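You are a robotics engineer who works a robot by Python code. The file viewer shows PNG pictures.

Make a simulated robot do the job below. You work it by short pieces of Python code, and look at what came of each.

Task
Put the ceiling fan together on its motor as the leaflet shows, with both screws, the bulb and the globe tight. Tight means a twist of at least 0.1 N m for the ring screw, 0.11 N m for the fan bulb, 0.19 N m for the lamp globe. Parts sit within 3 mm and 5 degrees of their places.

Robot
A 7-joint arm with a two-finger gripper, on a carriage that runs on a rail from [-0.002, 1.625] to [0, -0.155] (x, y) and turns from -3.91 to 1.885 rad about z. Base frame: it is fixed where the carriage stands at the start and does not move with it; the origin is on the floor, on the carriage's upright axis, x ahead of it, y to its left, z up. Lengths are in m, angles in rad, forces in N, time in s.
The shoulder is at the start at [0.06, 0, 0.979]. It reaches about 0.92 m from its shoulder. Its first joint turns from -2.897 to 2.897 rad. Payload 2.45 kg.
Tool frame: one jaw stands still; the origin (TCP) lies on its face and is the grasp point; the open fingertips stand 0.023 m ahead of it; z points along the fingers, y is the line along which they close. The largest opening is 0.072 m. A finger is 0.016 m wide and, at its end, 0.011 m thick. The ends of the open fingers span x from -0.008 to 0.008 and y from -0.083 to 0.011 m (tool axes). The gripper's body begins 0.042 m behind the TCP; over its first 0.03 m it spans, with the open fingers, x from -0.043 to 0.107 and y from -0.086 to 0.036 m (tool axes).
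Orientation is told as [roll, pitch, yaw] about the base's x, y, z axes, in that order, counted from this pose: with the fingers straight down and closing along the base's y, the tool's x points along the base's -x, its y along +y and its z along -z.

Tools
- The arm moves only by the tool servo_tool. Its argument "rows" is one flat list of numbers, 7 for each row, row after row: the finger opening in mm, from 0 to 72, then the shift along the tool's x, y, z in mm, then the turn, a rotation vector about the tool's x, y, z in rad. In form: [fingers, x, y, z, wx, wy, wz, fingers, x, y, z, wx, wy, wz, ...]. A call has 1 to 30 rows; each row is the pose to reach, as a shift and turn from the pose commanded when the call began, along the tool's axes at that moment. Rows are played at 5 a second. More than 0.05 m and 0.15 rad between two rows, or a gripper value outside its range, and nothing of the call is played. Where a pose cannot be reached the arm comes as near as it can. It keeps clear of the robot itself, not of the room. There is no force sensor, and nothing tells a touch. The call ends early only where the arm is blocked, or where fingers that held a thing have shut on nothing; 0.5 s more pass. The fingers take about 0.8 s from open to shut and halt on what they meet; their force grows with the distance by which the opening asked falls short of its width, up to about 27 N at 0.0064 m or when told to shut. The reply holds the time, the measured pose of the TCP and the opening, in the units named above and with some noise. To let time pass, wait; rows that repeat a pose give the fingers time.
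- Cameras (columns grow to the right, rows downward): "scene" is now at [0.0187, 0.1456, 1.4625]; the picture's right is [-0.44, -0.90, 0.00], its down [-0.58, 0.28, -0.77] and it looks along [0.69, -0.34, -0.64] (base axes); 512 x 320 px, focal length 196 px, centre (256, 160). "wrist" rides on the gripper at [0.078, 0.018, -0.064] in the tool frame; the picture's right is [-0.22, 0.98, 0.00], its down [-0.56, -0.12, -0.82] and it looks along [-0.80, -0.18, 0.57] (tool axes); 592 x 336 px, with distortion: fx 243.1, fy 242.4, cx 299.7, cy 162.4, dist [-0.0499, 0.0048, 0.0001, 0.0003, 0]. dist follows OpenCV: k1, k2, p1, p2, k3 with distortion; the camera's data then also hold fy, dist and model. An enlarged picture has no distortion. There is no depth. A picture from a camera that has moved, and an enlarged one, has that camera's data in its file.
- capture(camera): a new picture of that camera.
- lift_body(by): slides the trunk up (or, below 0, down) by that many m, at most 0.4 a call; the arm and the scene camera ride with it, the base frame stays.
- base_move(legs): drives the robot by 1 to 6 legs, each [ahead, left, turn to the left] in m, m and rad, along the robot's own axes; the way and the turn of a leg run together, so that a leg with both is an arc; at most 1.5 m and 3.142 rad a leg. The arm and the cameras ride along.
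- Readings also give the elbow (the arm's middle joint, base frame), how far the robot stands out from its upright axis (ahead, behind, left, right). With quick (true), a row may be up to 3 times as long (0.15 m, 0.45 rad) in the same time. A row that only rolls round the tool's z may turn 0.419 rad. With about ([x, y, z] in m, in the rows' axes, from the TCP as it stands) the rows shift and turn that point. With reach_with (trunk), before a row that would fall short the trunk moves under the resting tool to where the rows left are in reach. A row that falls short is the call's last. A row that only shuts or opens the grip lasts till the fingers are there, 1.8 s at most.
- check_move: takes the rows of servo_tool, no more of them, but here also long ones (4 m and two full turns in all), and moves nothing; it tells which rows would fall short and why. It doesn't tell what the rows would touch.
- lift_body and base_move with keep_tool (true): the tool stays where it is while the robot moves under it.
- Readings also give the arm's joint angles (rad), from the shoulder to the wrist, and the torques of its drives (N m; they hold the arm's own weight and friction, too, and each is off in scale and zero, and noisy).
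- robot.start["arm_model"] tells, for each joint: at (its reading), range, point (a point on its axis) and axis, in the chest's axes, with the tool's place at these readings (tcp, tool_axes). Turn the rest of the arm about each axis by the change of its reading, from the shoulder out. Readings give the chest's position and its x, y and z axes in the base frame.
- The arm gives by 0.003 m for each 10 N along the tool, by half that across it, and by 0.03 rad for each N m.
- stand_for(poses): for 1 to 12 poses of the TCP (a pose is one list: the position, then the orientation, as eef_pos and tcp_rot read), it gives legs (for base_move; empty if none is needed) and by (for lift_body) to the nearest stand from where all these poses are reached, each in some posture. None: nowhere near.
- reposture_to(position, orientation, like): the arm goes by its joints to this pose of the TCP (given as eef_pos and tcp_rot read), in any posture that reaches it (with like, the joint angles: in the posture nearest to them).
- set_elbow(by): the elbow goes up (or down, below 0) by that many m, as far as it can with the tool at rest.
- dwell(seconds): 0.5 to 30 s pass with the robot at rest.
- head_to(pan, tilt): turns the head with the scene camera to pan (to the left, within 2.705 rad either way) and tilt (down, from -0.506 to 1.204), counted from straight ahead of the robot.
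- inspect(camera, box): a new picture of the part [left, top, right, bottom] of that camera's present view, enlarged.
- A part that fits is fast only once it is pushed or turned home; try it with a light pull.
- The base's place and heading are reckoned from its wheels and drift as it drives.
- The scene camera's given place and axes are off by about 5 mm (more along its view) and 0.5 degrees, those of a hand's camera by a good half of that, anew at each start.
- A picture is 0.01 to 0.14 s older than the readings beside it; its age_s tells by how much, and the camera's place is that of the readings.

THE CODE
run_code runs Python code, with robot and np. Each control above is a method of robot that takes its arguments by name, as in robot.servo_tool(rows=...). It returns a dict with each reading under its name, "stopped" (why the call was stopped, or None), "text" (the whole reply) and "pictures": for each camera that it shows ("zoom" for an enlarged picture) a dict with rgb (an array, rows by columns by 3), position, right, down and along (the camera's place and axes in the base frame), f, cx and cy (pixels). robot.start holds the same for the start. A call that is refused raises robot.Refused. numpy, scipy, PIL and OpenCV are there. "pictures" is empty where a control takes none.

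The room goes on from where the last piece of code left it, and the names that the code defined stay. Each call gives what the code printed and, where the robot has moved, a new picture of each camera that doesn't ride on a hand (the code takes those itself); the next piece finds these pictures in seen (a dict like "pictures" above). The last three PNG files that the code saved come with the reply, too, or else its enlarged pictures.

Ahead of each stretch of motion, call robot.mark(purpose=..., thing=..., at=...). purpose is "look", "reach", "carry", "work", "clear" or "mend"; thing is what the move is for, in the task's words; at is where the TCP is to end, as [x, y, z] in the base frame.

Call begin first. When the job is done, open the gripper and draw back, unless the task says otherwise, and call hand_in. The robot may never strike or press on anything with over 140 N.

Request:
begin()

```text
The code runs in /workdir/runs/start0.
time: 0.0
eef_pos: [0.2281, -0.3754, 1.1112]
tcp_rot: [0.0, 0.0, -0.001]
grip_width: 0.072
joint angles: [1.276, 0.141, 0.145, 1.803, -0.428, 1.419, -1.529]
joint torques: [-0.65, -12.68, 0.76, -9.08, -0.04, -0.18, -0.06]
elbow: [0.095, -0.0885, 1.3758]
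trunk travel left (down, up): [-0.462, 0.128]
robot x, y, heading: [0.0009, 0.0007, 0.003]
stands out: [0.289, 0.228, 1.835, 0.46]
chest position: [-0.0004, -0.0001, 0.98]
chest axes: [[1.0, 0.0, 0.0], [0.0, 1.0, 0.0], [0.0, 0.0, 1.0]]
head pan, tilt: [-0.459, 0.698]
at 0 s; pictures: scene
```

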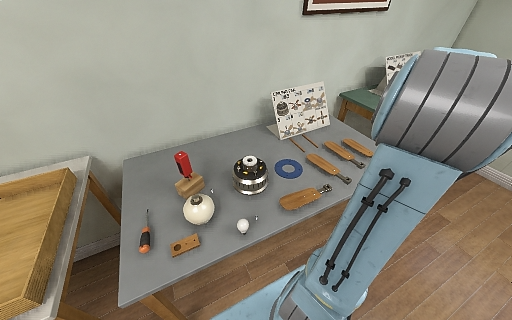

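```python
from PIL import Image
import cv2, json
print({k:(v if k!='pictures' else list(v.keys())) for k,v in robot.start.items()})
def save(p,name,scale=1):
    im=Image.fromarray(p['rgb'])
    if scale!=1: im=im.resize((int(im.width*scale),int(im.height*scale)),Image.LANCZOS)
    im.save(name)
r=robot.inspect(camera='scene',box=[262,78,342,143])
z=r['pictures']['zoom']; print(z['rgb'].shape,{k:v for k,v in z.items() if k!='rgb'})
save(z,'leaflet.png',2)
r=robot.inspect(camera='scene',box=[125,140,275,265]); save(r['pictures']['zoom'],'left.png',2)
r=robot.inspect(camera='scene',box=[255,125,385,225]); save(r['pictures']['zoom'],'right.png',2)
```

```text
{'stopped': None, 'text': 'time: 0.0\neef_pos: [0.2281, -0.3754, 1.1112]\ntcp_rot: [0.0, 0.0, -0.001]\ngrip_width: 0.072\njoint angles: [1.276, 0.141, 0.145, 1.803, -0.428, 1.419, -1.529]\njoint torques: [-0.65, -12.68, 0.76, -9.08, -0.04, -0.18, -0.06]\nelbow: [0.095, -0.0885, 1.3758]\ntrunk travel left (down, up): [-0.462, 0.128]\nrobot x, y, heading: [0.0009, 0.0007, 0.003]\nstands out: [0.289, 0.228, 1.835, 0.46]\nchest position: [-0.0004, -0.0001, 0.98]\nchest axes: [[1.0, 0.0, 0.0], [0.0, 1.0, 0.0], [0.0, 0.0, 1.0]]\nhead pan, tilt: [-0.459, 0.698]', 'time': 0.0, 'eef_pos': [0.2281, -0.3754, 1.1112], 'tcp_rot': [0.0, 0.0, -0.001], 'grip_width': 0.072, 'joint angles': [1.276, 0.141, 0.145, 1.803, -0.428, 1.419, -1.529], 'joint torques': [-0.65, -12.68, 0.76, -9.08, -0.04, -0.18, -0.06], 'elbow': [0.095, -0.0885, 1.3758], 'trunk travel left (down, up)': [-0.462, 0.128], 'robot x, y, heading': [0.0009, 0.0007, 0.003], 'stands out': [0.289, 0.228, 1.835, 0.46], 'chest position': [-0.0004, -0.0001, 0.98], 'chest axes': [[1.0, 0.0, 0.0], [0.0, 1.0, 0.0], [0.0, 0.0, 1.0]], 'head pan, tilt': [-0.459, 0.698], 'pictures':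 ['scene', 'wrist'], 'arm_model': {'at': [1.27584, 0.14207, 0.14539, 1.80205, -0.42761, 1.41913, -1.52943], 'range': [[-2.86234, 2.86234], [-1.46608, 2.05949], [-2.56563, 2.56563], [0.03491, 2.56563], [-2.86234, 2.86234], [-2.86234, 2.86234], [-3.00197, 3.00197]], 'point': [[0.06, 0.0, -0.1684], [0.06, 0.0, 0.0], [0.065, -0.0165, 0.1205], [0.0929, -0.0893, 0.3964], [0.1399, -0.1893, 0.3944], [0.2287, -0.3745, 0.3143], [0.2287, -0.3745, 0.2443]], 'axis': [[0.0, 0.0, -1.0], [0.9568, 0.2907, 0.0], [0.0412, -0.1355, 0.9899], [0.905, 0.4248, 0.0205], [0.4026, -0.8402, -0.3633], [0.8653, 0.0356, -0.5001], [0.0001, -0.0001, -1.0]], 'slides': [False, False, False, False, False, False, False], 'tcp': [0.2287, -0.3745, 0.1327], 'tool_axes': [[-1.0, 0.0002, -0.0001], [0.0002, 1.0, -0.0001], [0.0001, -0.0001, -1.0]]}}
(320, 512, 3) {'position': array([0.0187, 0.1456, 1.4625]), 'right': array([-0.4433, -0.8964,  0.    ]), 'down': array([-0.5757,  0.2847, -0.7665]), 'along': array([ 0.6871, -0.3398, -0.6422]), 'f': 962.6, 'cx': 29.5, 'cy': 403.7, 'age_s': 0.067}
at 0 s; pictures: leaflet.png, left.png, right.png
```

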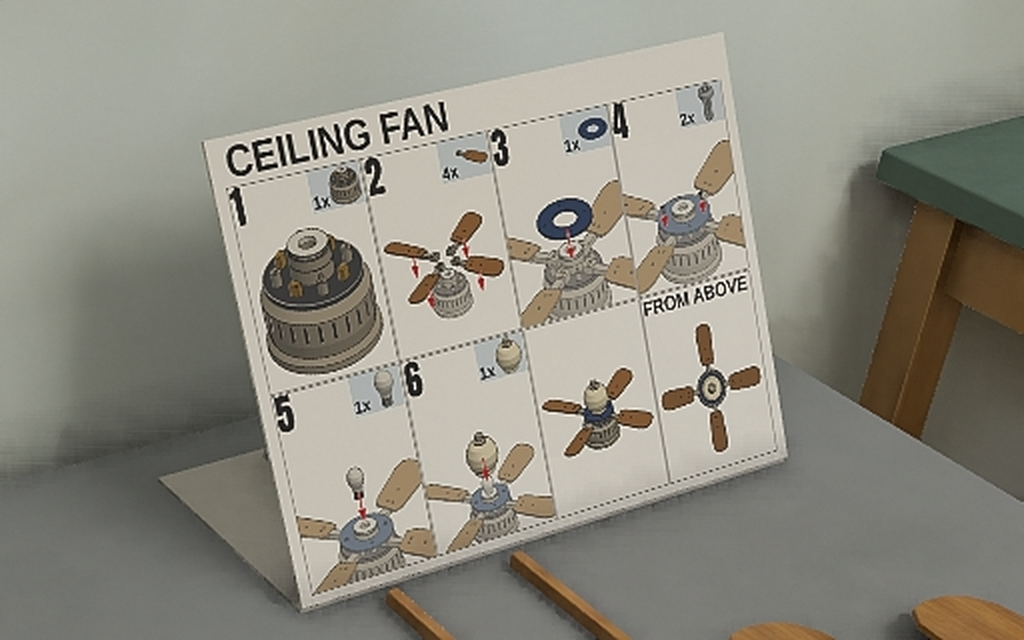

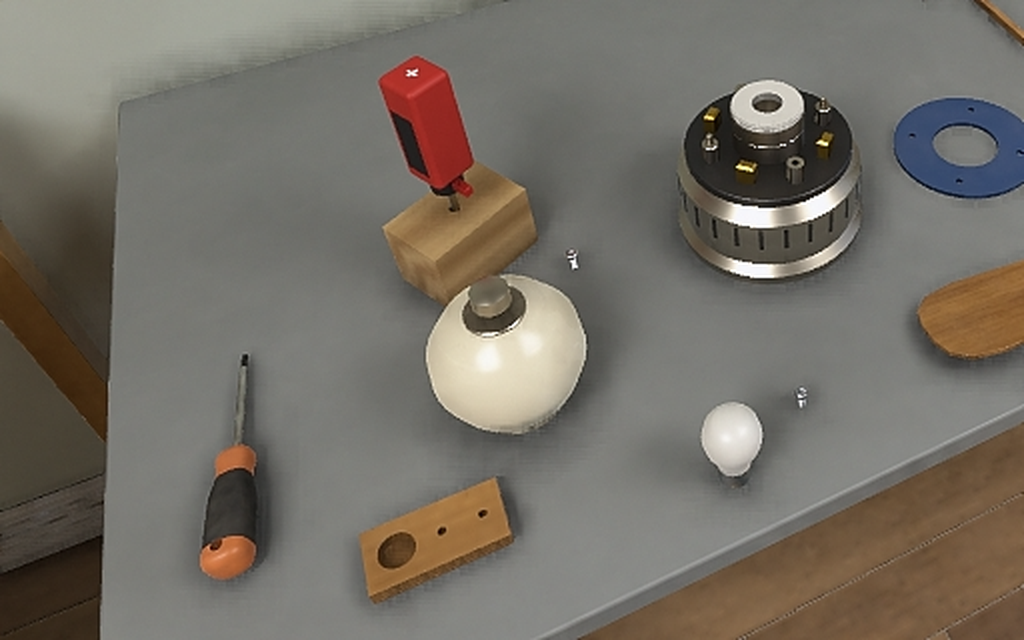

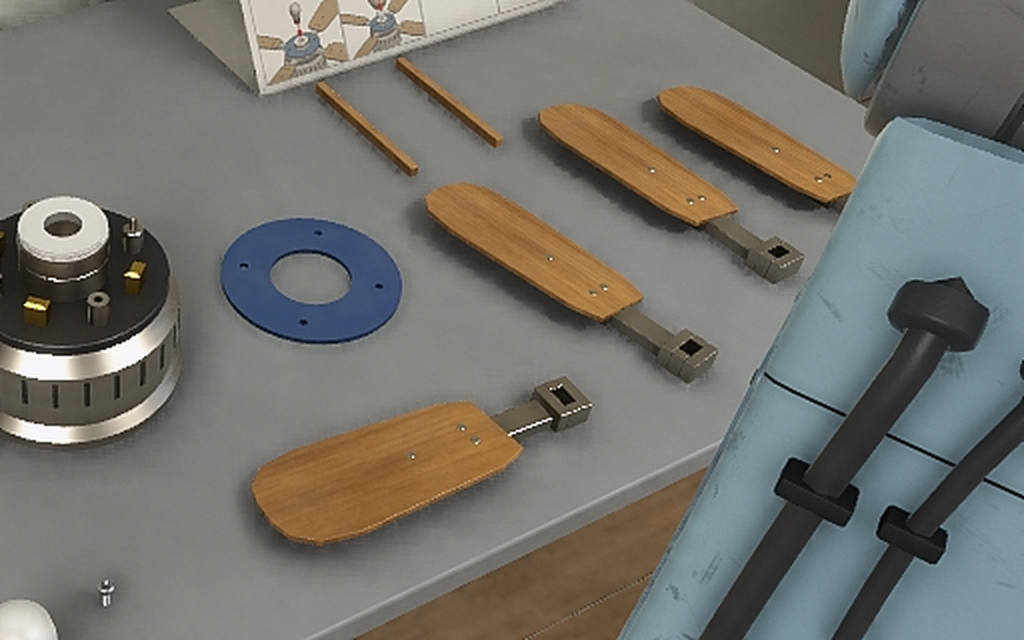

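```python
def zoom(cam,box,name=None,scale=2):
    r=robot.inspect(camera=cam,box=[float(b) for b in box]); z=r['pictures']['zoom']
    if name: save(z,name,scale)
    return z
zoom('scene',[270,88,310,113],'a.png')
zoom('scene',[295,84,335,109],'b.png')
zoom('scene',[275,110,323,140],'c.png')
```

```text
at 0 s; pictures: a.png, b.png, c.png
```

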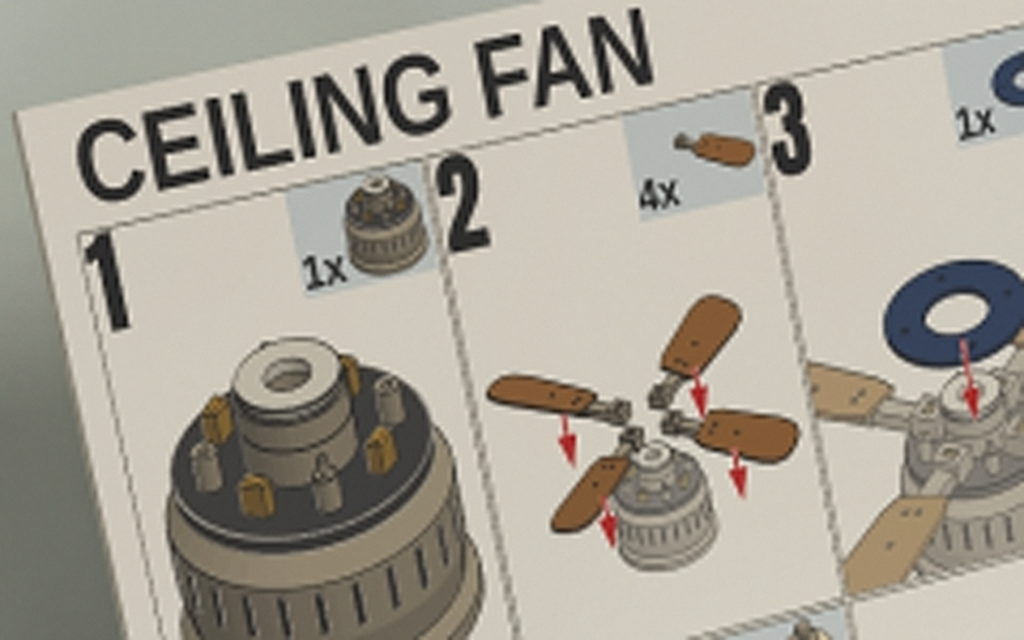

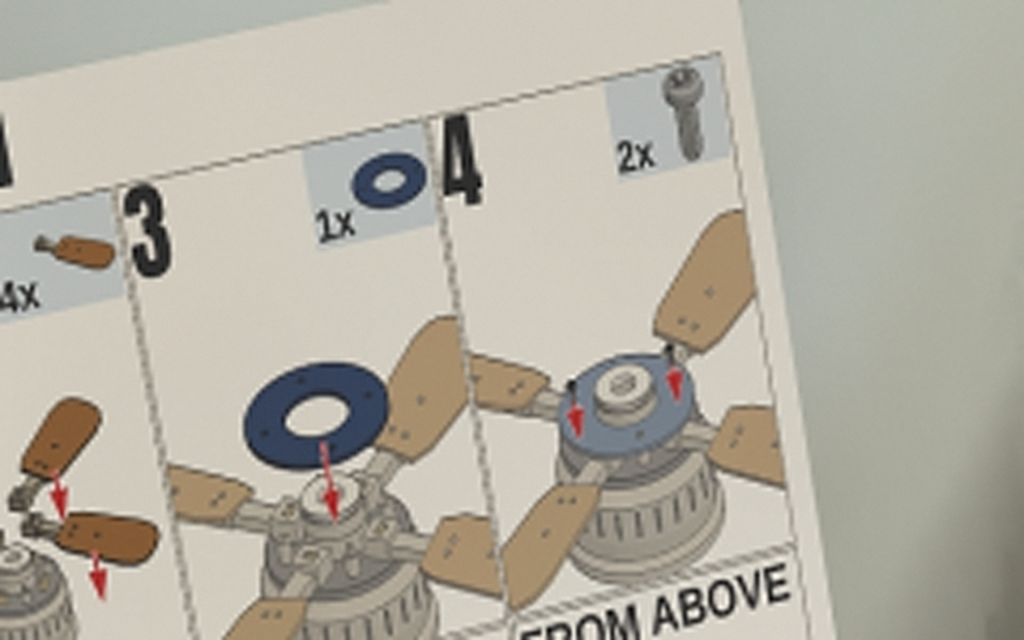

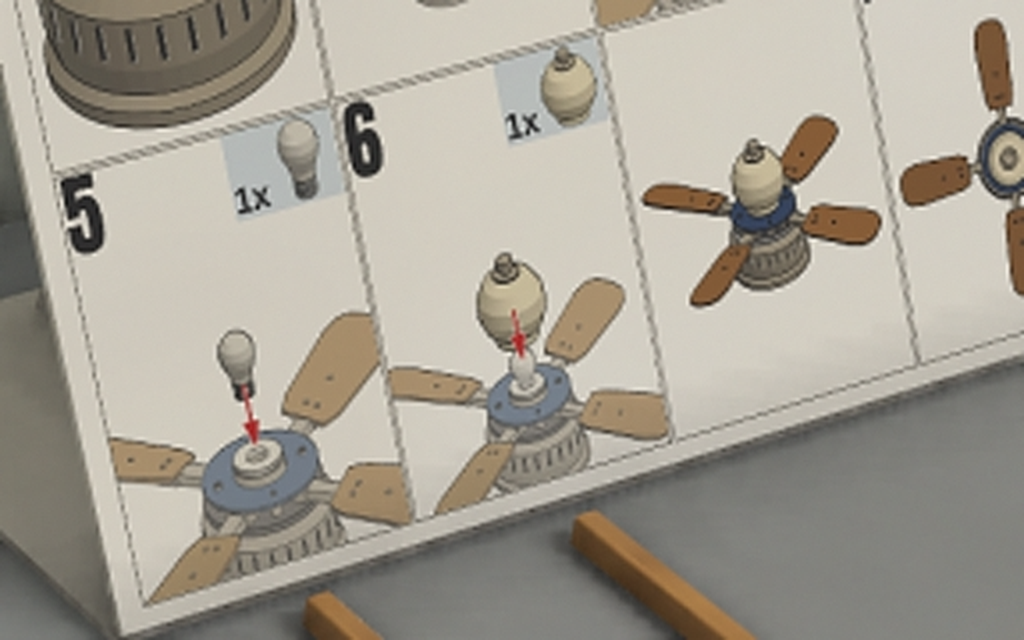

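```python
zoom('scene',[215,152,287,197],'a.png')
zoom('scene',[150,148,230,198],'b.png')
save(robot.start['pictures']['wrist'],'c.png',2)
print({k:v for k,v in robot.start['pictures']['wrist'].items() if k!='rgb'})
print({k:v for k,v in robot.start['pictures']['scene'].items() if k!='rgb'})
```

```text
{'position': array([ 0.1504, -0.3571,  1.1758]), 'right': array([ 2.174e-01,  9.761e-01, -8.000e-04]), 'down': array([ 0.56  , -0.1241,  0.8192]), 'along': array([ 0.7995, -0.1785, -0.5735]), 'f': 243.1, 'cx': 299.7, 'cy': 162.4, 'fy': 242.4, 'dist': array([-0.0499,  0.0048,  0.0001,  0.0003,  0.    ]), 'model': 'radial', 'age_s': 0.08}
{'position': array([0.0187, 0.1456, 1.4625]), 'right': array([-0.4433, -0.8964,  0.    ]), 'down': array([-0.5757,  0.2847, -0.7665]), 'along': array([ 0.6871, -0.3398, -0.6422]), 'f': 195.5, 'cx': 256.0, 'cy': 160.0, 'age_s': 0.067}
at 0 s; pictures: a.png, b.png, c.png
```

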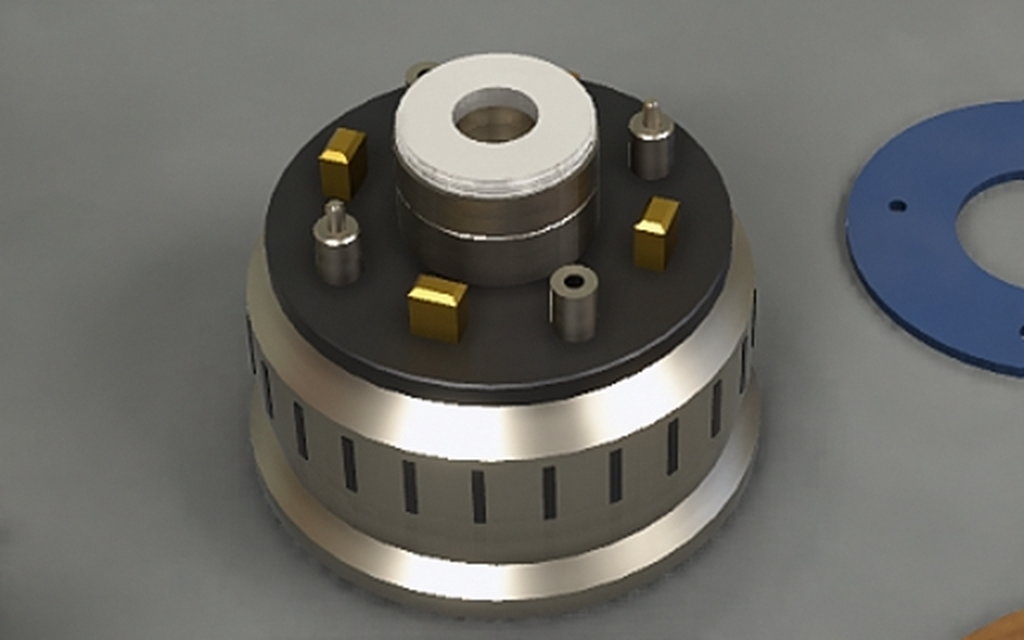

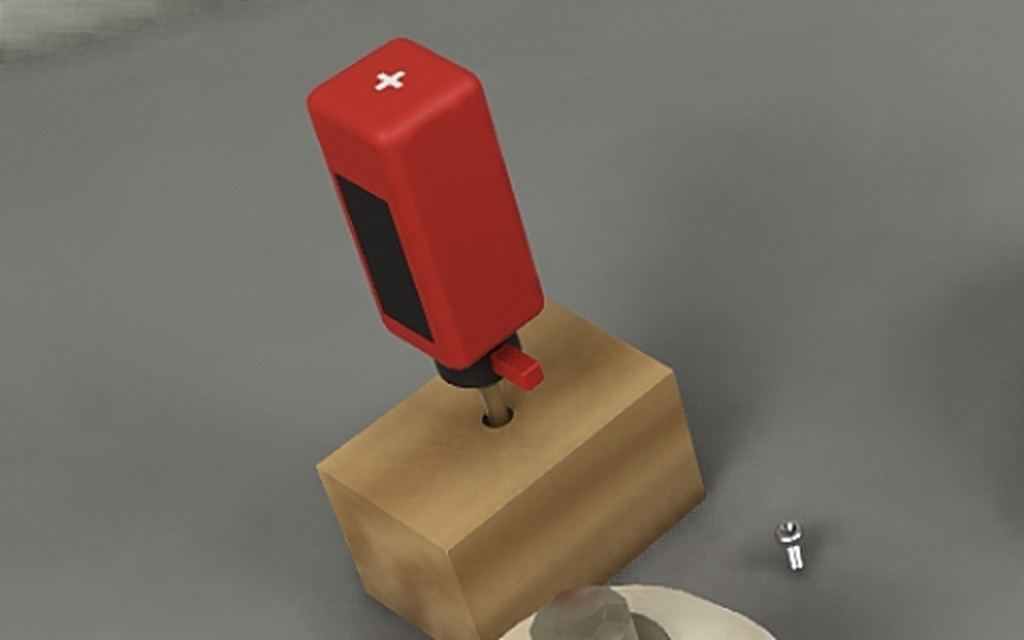

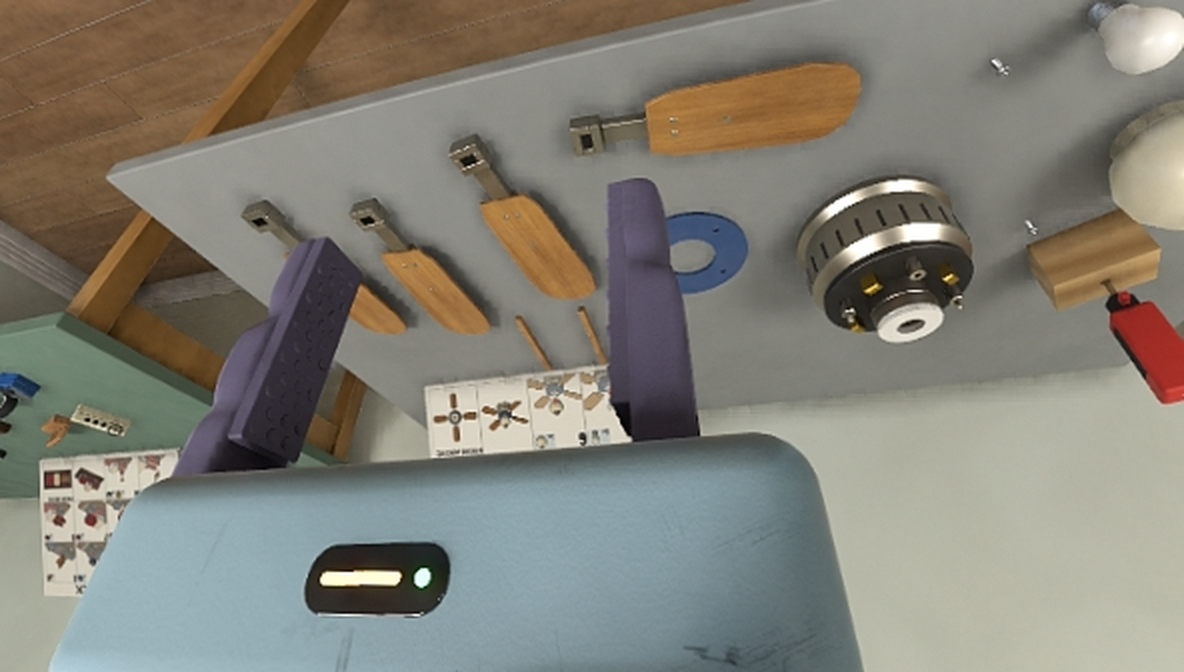

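```python
def tile(zs,name,cols=2,scale=1):
    ims=[z['rgb'] if isinstance(z,dict) else z for z in zs]
    h=max(i.shape[0] for i in ims); w=max(i.shape[1] for i in ims)
    rows=(len(ims)+cols-1)//cols
    T=np.zeros((h*rows,w*cols,3),np.uint8)
    for k,i in enumerate(ims):
        T[(k//cols)*h:(k//cols)*h+i.shape[0],(k%cols)*w:(k%cols)*w+i.shape[1]]=i
    im=Image.fromarray(T)
    if scale!=1: im=im.resize((int(im.width*scale),int(im.height*scale)),Image.LANCZOS)
    im.save(name)
Z={}
Z['s_bulb']=zoom('scene',[225,208,273,238],'a.png')
Z['w_motor']=zoom('wrist',[370,85,520,175],'b.png')
Z['w_bulb']=zoom('wrist',[485,0,592,60],'c.png')
for k in Z: print(k,Z[k]['rgb'].shape,{a:b for a,b in Z[k].items() if a!='rgb'})
```

```text
s_bulb (320, 512, 3) {'position': array([0.0187, 0.1456, 1.4625]), 'right': array([-0.4433, -0.8964,  0.    ]), 'down': array([-0.5757,  0.2847, -0.7665]), 'along': array([ 0.6871, -0.3398, -0.6422]), 'f': 2085.7, 'cx': 330.7, 'cy': -512.0, 'age_s': 0.067}
w_motor (335, 592, 3) {'position': array([ 0.1504, -0.3571,  1.1758]), 'right': array([ 2.174e-01,  9.761e-01, -8.000e-04]), 'down': array([ 0.56  , -0.1241,  0.8192]), 'along': array([ 0.7995, -0.1785, -0.5735]), 'f': 861.1, 'cx': -237.6, 'cy': 287.8, 'age_s': 0.08}
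w_bulb (335, 592, 3) {'position': array([ 0.1504, -0.3571,  1.1758]), 'right': array([ 2.174e-01,  9.761e-01, -8.000e-04]), 'down': array([ 0.56  , -0.1241,  0.8192]), 'along': array([ 0.7995, -0.1785, -0.5735]), 'f': 1124.8, 'cx': -890.3, 'cy': 827.3, 'age_s': 0.08}
at 0 s; pictures: a.png, b.png, c.png
```

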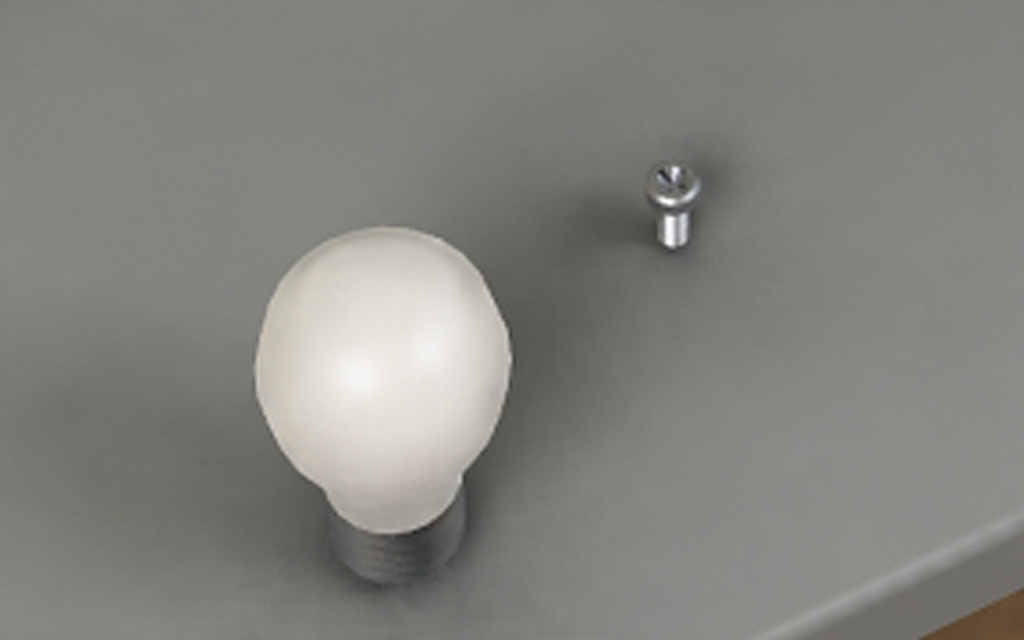

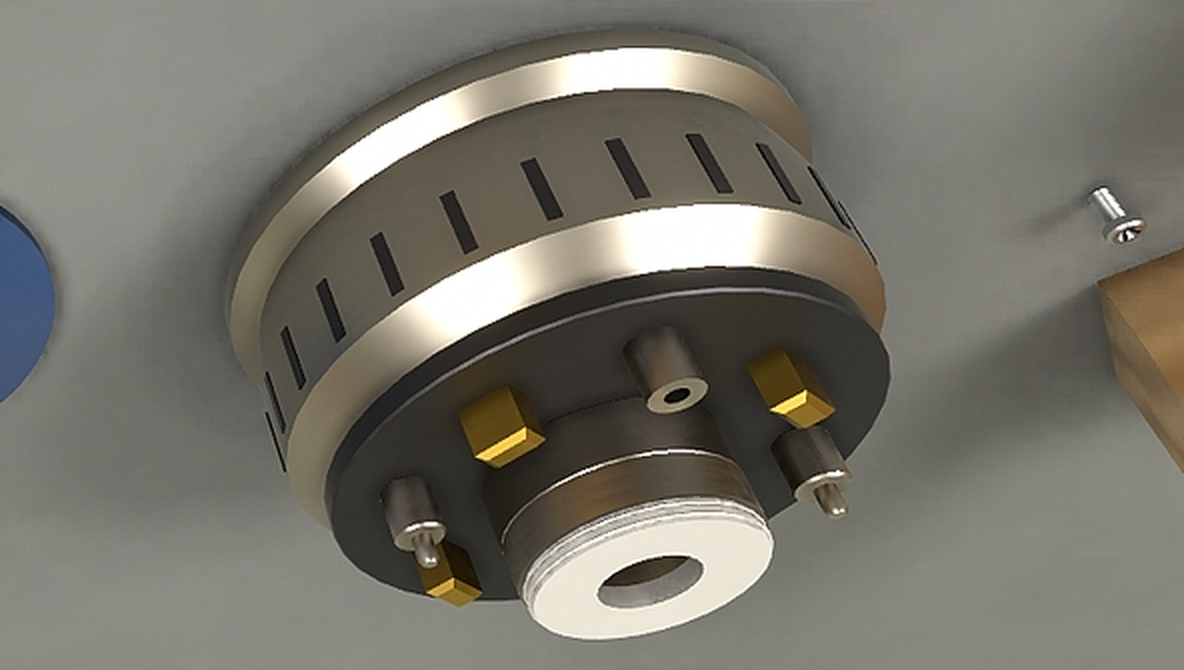

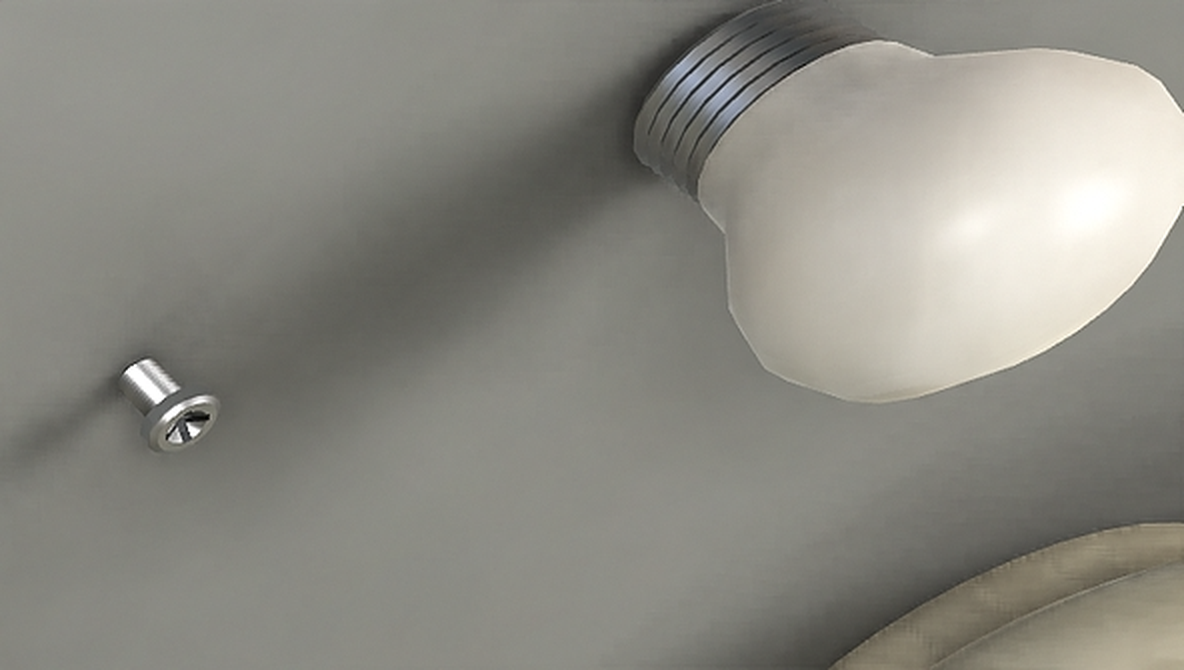

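```python
from scipy.spatial.transform import Rotation as Rot
np.set_printoptions(precision=4,suppress=True,linewidth=160)
def ray(p,u,v,s=2):
    u=u/s; v=v/s
    if 'dist' in p:
        K=np.array([[p['f'],0,p['cx']],[0,p['fy'],p['cy']],[0,0,1]])
        x,y=cv2.undistortPoints(np.array([[[u,v]]],float),K,np.array(p['dist']))[0,0]
    else:
        x=(u-p['cx'])/p['f']; y=(v-p['cy'])/p.get('fy',p['f'])
    d=x*np.array(p['right'])+y*np.array(p['down'])+np.array(p['along'])
    return np.array(p['position'],float),d/np.linalg.norm(d)
def onz(p,u,v,z,s=2):
    o,d=ray(p,u,v,s); return o+d*(z-o[2])/d[2]
def tri(*rays):
    A=np.zeros((3,3));b=np.zeros(3)
    for o,d in rays:
        M=np.eye(3)-np.outer(d,d);A+=M;b+=M@o
    x=np.linalg.solve(A,b)
    return x,[round(float(np.linalg.norm(np.cross(x-o,d)))*1000,2) for o,d in rays]
def proj(p,X,s=2):
    X=np.atleast_2d(X)-np.array(p['position'])
    x=X@np.array(p['right']);y=X@np.array(p['down']);z=X@np.array(p['along'])
    x=x/z;y=y/z
    if 'dist' in p:
        k1,k2,p1,p2,k3=p['dist'];r2=x*x+y*y;f=1+k1*r2+k2*r2**2+k3*r2**3
        x,y=x*f+2*p1*x*y+p2*(r2+2*x*x),y*f+p1*(r2+2*y*y)+2*p2*x*y
    return np.stack([x*p['f']+p['cx'],y*p.get('fy',p['f'])+p['cy']],1)*s
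Z['s_motor']=zoom('scene',[215,152,287,197])
Z['s_drv']=zoom('scene',[150,148,230,198])
print('screw A head',tri(ray(Z['s_bulb'],672,180),ray(Z['w_bulb'],187,427)))
print('screw A foot',tri(ray(Z['s_bulb'],674,238),ray(Z['w_bulb'],138,376)))
print('screw B head',tri(ray(Z['s_drv'],789,529),ray(Z['w_motor'],1128,234)))
print('screw B foot',tri(ray(Z['s_drv'],796,564),ray(Z['w_motor'],1100,195)))
print('boss',tri(ray(Z['s_motor'],574,281),ray(Z['w_motor'],678,395)))
print('socket',tri(ray(Z['s_motor'],496,115),ray(Z['w_motor'],650,582)))
print('pinL',tri(ray(Z['s_motor'],334,206),ray(Z['w_motor'],837,511)))
print('pinR',tri(ray(Z['s_motor'],652,106),ray(Z['w_motor'],428,562)))
Z['s_ring']=zoom('scene',[268,152,328,190],'a.png')
Z['w_ring']=zoom('wrist',[300,95,400,152],'b.png')
Z['w_b1']=zoom('wrist',[275,10,440,100],'c.png')
```

```text
screw A head (array([ 0.428 , -0.0612,  0.7716]), [5.7, 5.7])
screw A foot (array([ 0.4274, -0.0613,  0.7536]), [5.35, 5.35])
screw B head (array([0.6508, 0.0617, 0.7704]), [6.67, 6.67])
screw B foot (array([0.6503, 0.0619, 0.7524]), [6.35, 6.35])
boss (array([ 0.575 , -0.1271,  0.8677]), [6.6, 6.6])
socket (array([ 0.6314, -0.1268,  0.8922]), [6.57, 6.57])
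pinL (array([ 0.6316, -0.0708,  0.8753]), [6.79, 6.79])
pinR (array([ 0.6318, -0.1829,  0.8754]), [6.1, 6.1])
at 0 s; pictures: a.png, b.png, c.png
```

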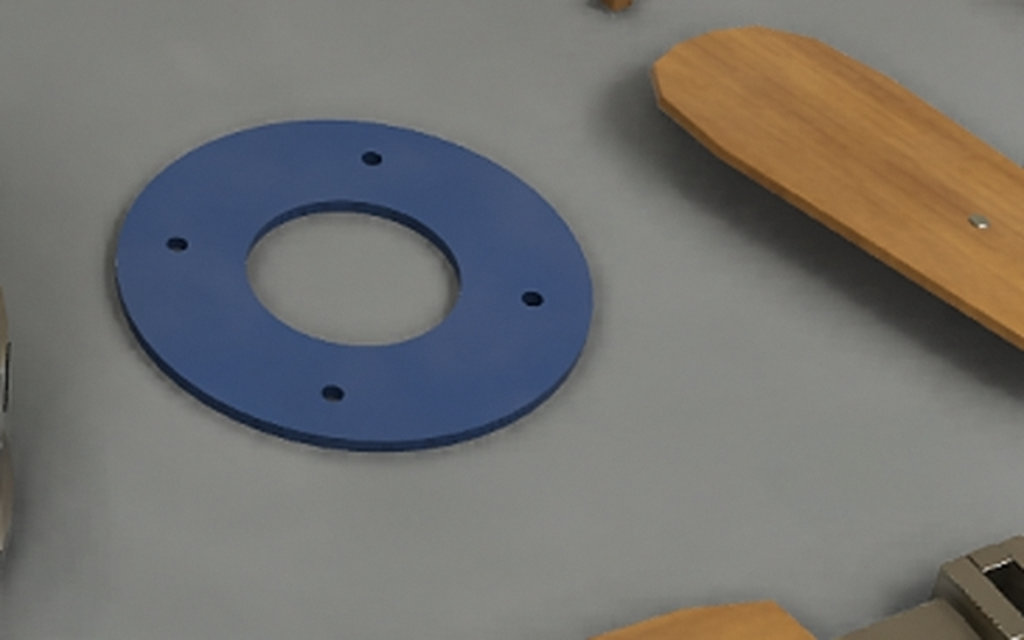

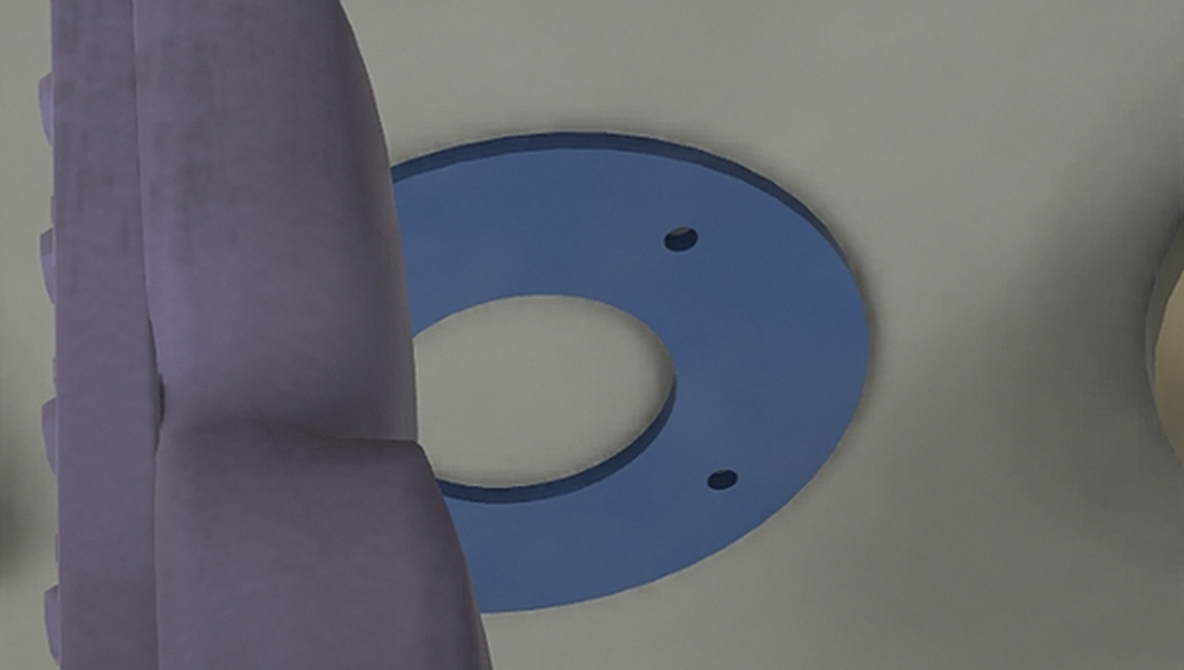

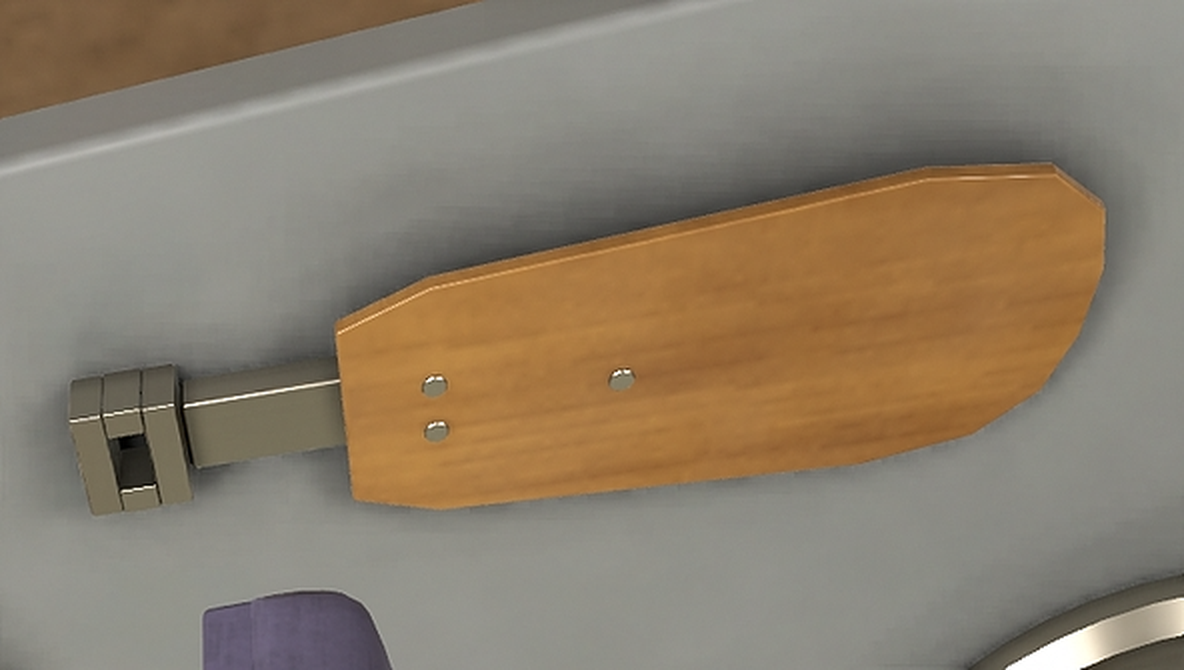

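```python
import time
rs=[robot.capture(camera='wrist') for i in range(8)]
print(rs[0]['text']); print(rs[0].keys())
for r in rs:
    p=r['pictures']['wrist']; print(r.get('time'),r.get('eef_pos'),r.get('tcp_rot'),r.get('joint torques'),p['position'],p['along'])
Z['s_sd']=zoom('scene',[120,203,210,259],'a.png')
Z['s_globe']=zoom('scene',[170,190,230,228],'b.png')
Z['w_b234']=zoom('wrist',[110,60,305,170],'c.png')
```

```text
taken
dict_keys(['stopped', 'text', 'taken', 'pictures'])
None None None None [ 0.1504 -0.3571  1.1758] [ 0.7995 -0.1785 -0.5735]
None None None None [ 0.1504 -0.3571  1.1758] [ 0.7995 -0.1785 -0.5735]
None None None None [ 0.1504 -0.3571  1.1758] [ 0.7995 -0.1785 -0.5735]
None None None None [ 0.1504 -0.3571  1.1758] [ 0.7995 -0.1785 -0.5735]
None None None None [ 0.1504 -0.3571  1.1758] [ 0.7995 -0.1785 -0.5735]
None None None None [ 0.1504 -0.3571  1.1758] [ 0.7995 -0.1785 -0.5735]
None None None None [ 0.1504 -0.3571  1.1758] [ 0.7995 -0.1785 -0.5735]
None None None None [ 0.1504 -0.3571  1.1758] [ 0.7995 -0.1785 -0.5735]
at 0 s; pictures: a.png, b.png, c.png
```

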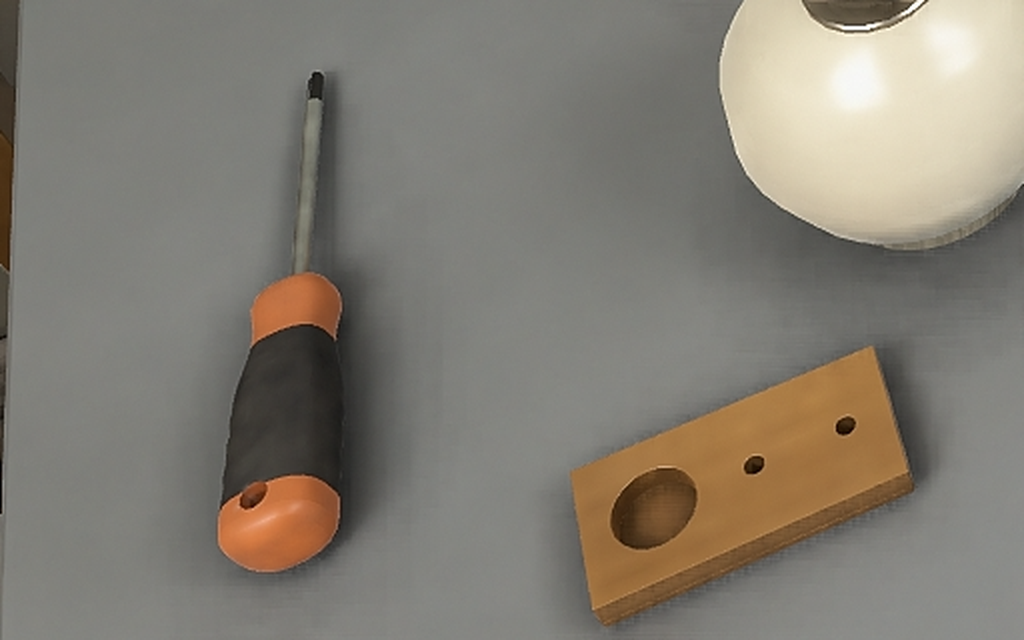

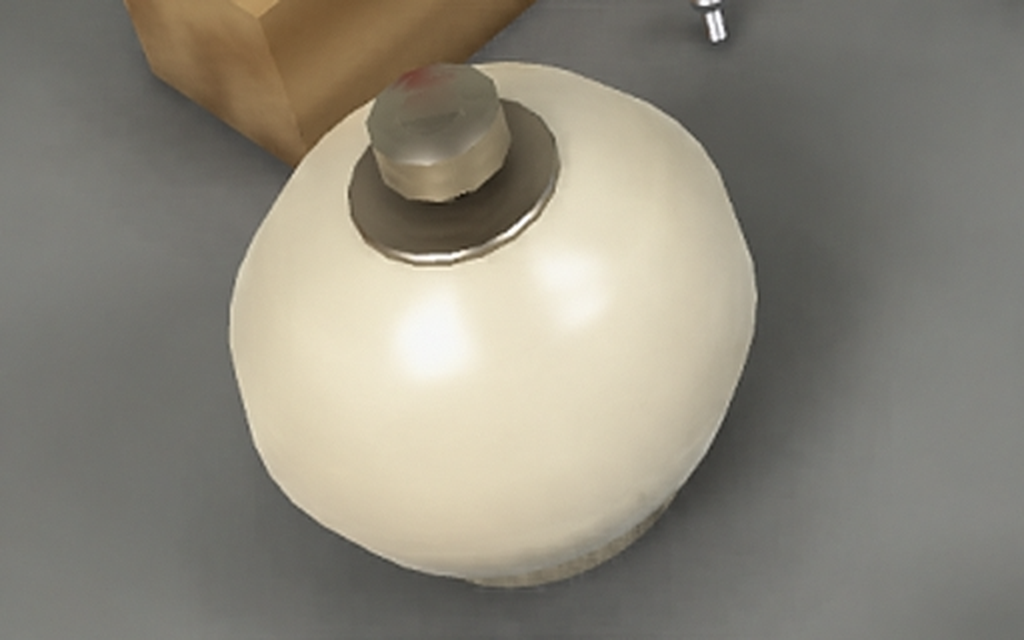

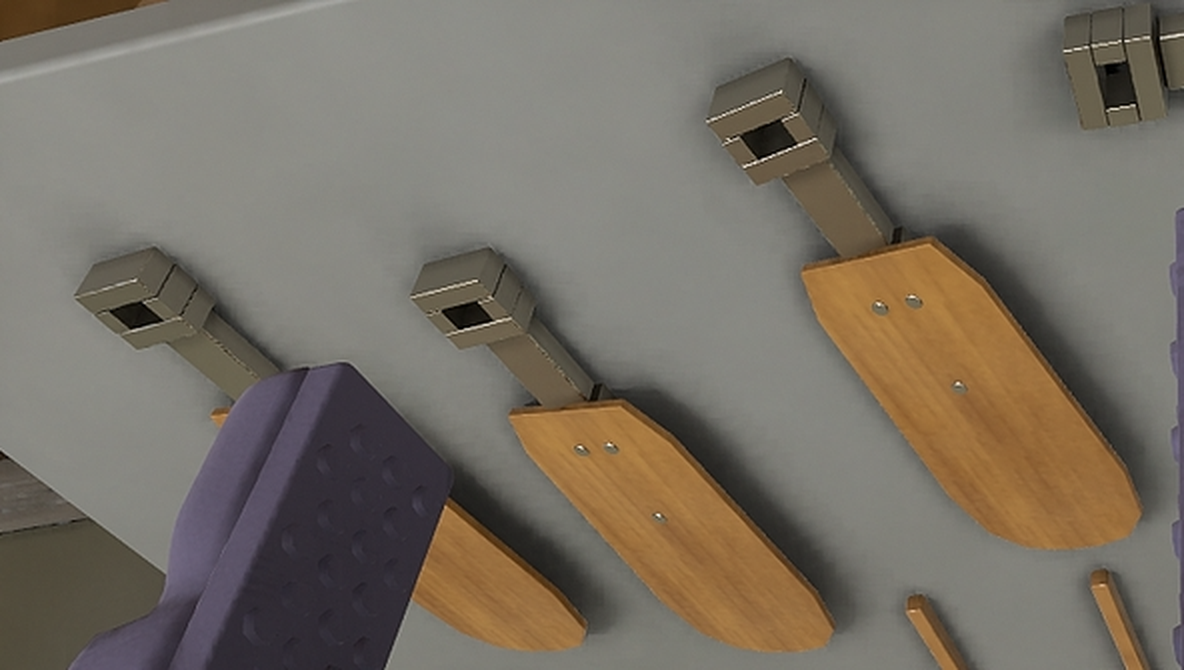

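```python
Z['s_b1']=zoom('scene',[275,178,339,218],'a.png')
Z['s_b234']=zoom('scene',[300,136,380,186],'b.png')
Z['w_drv']=zoom('wrist',[470,95,592,205],'c.png')
```

```text
at 0 s; pictures: a.png, b.png, c.png
```

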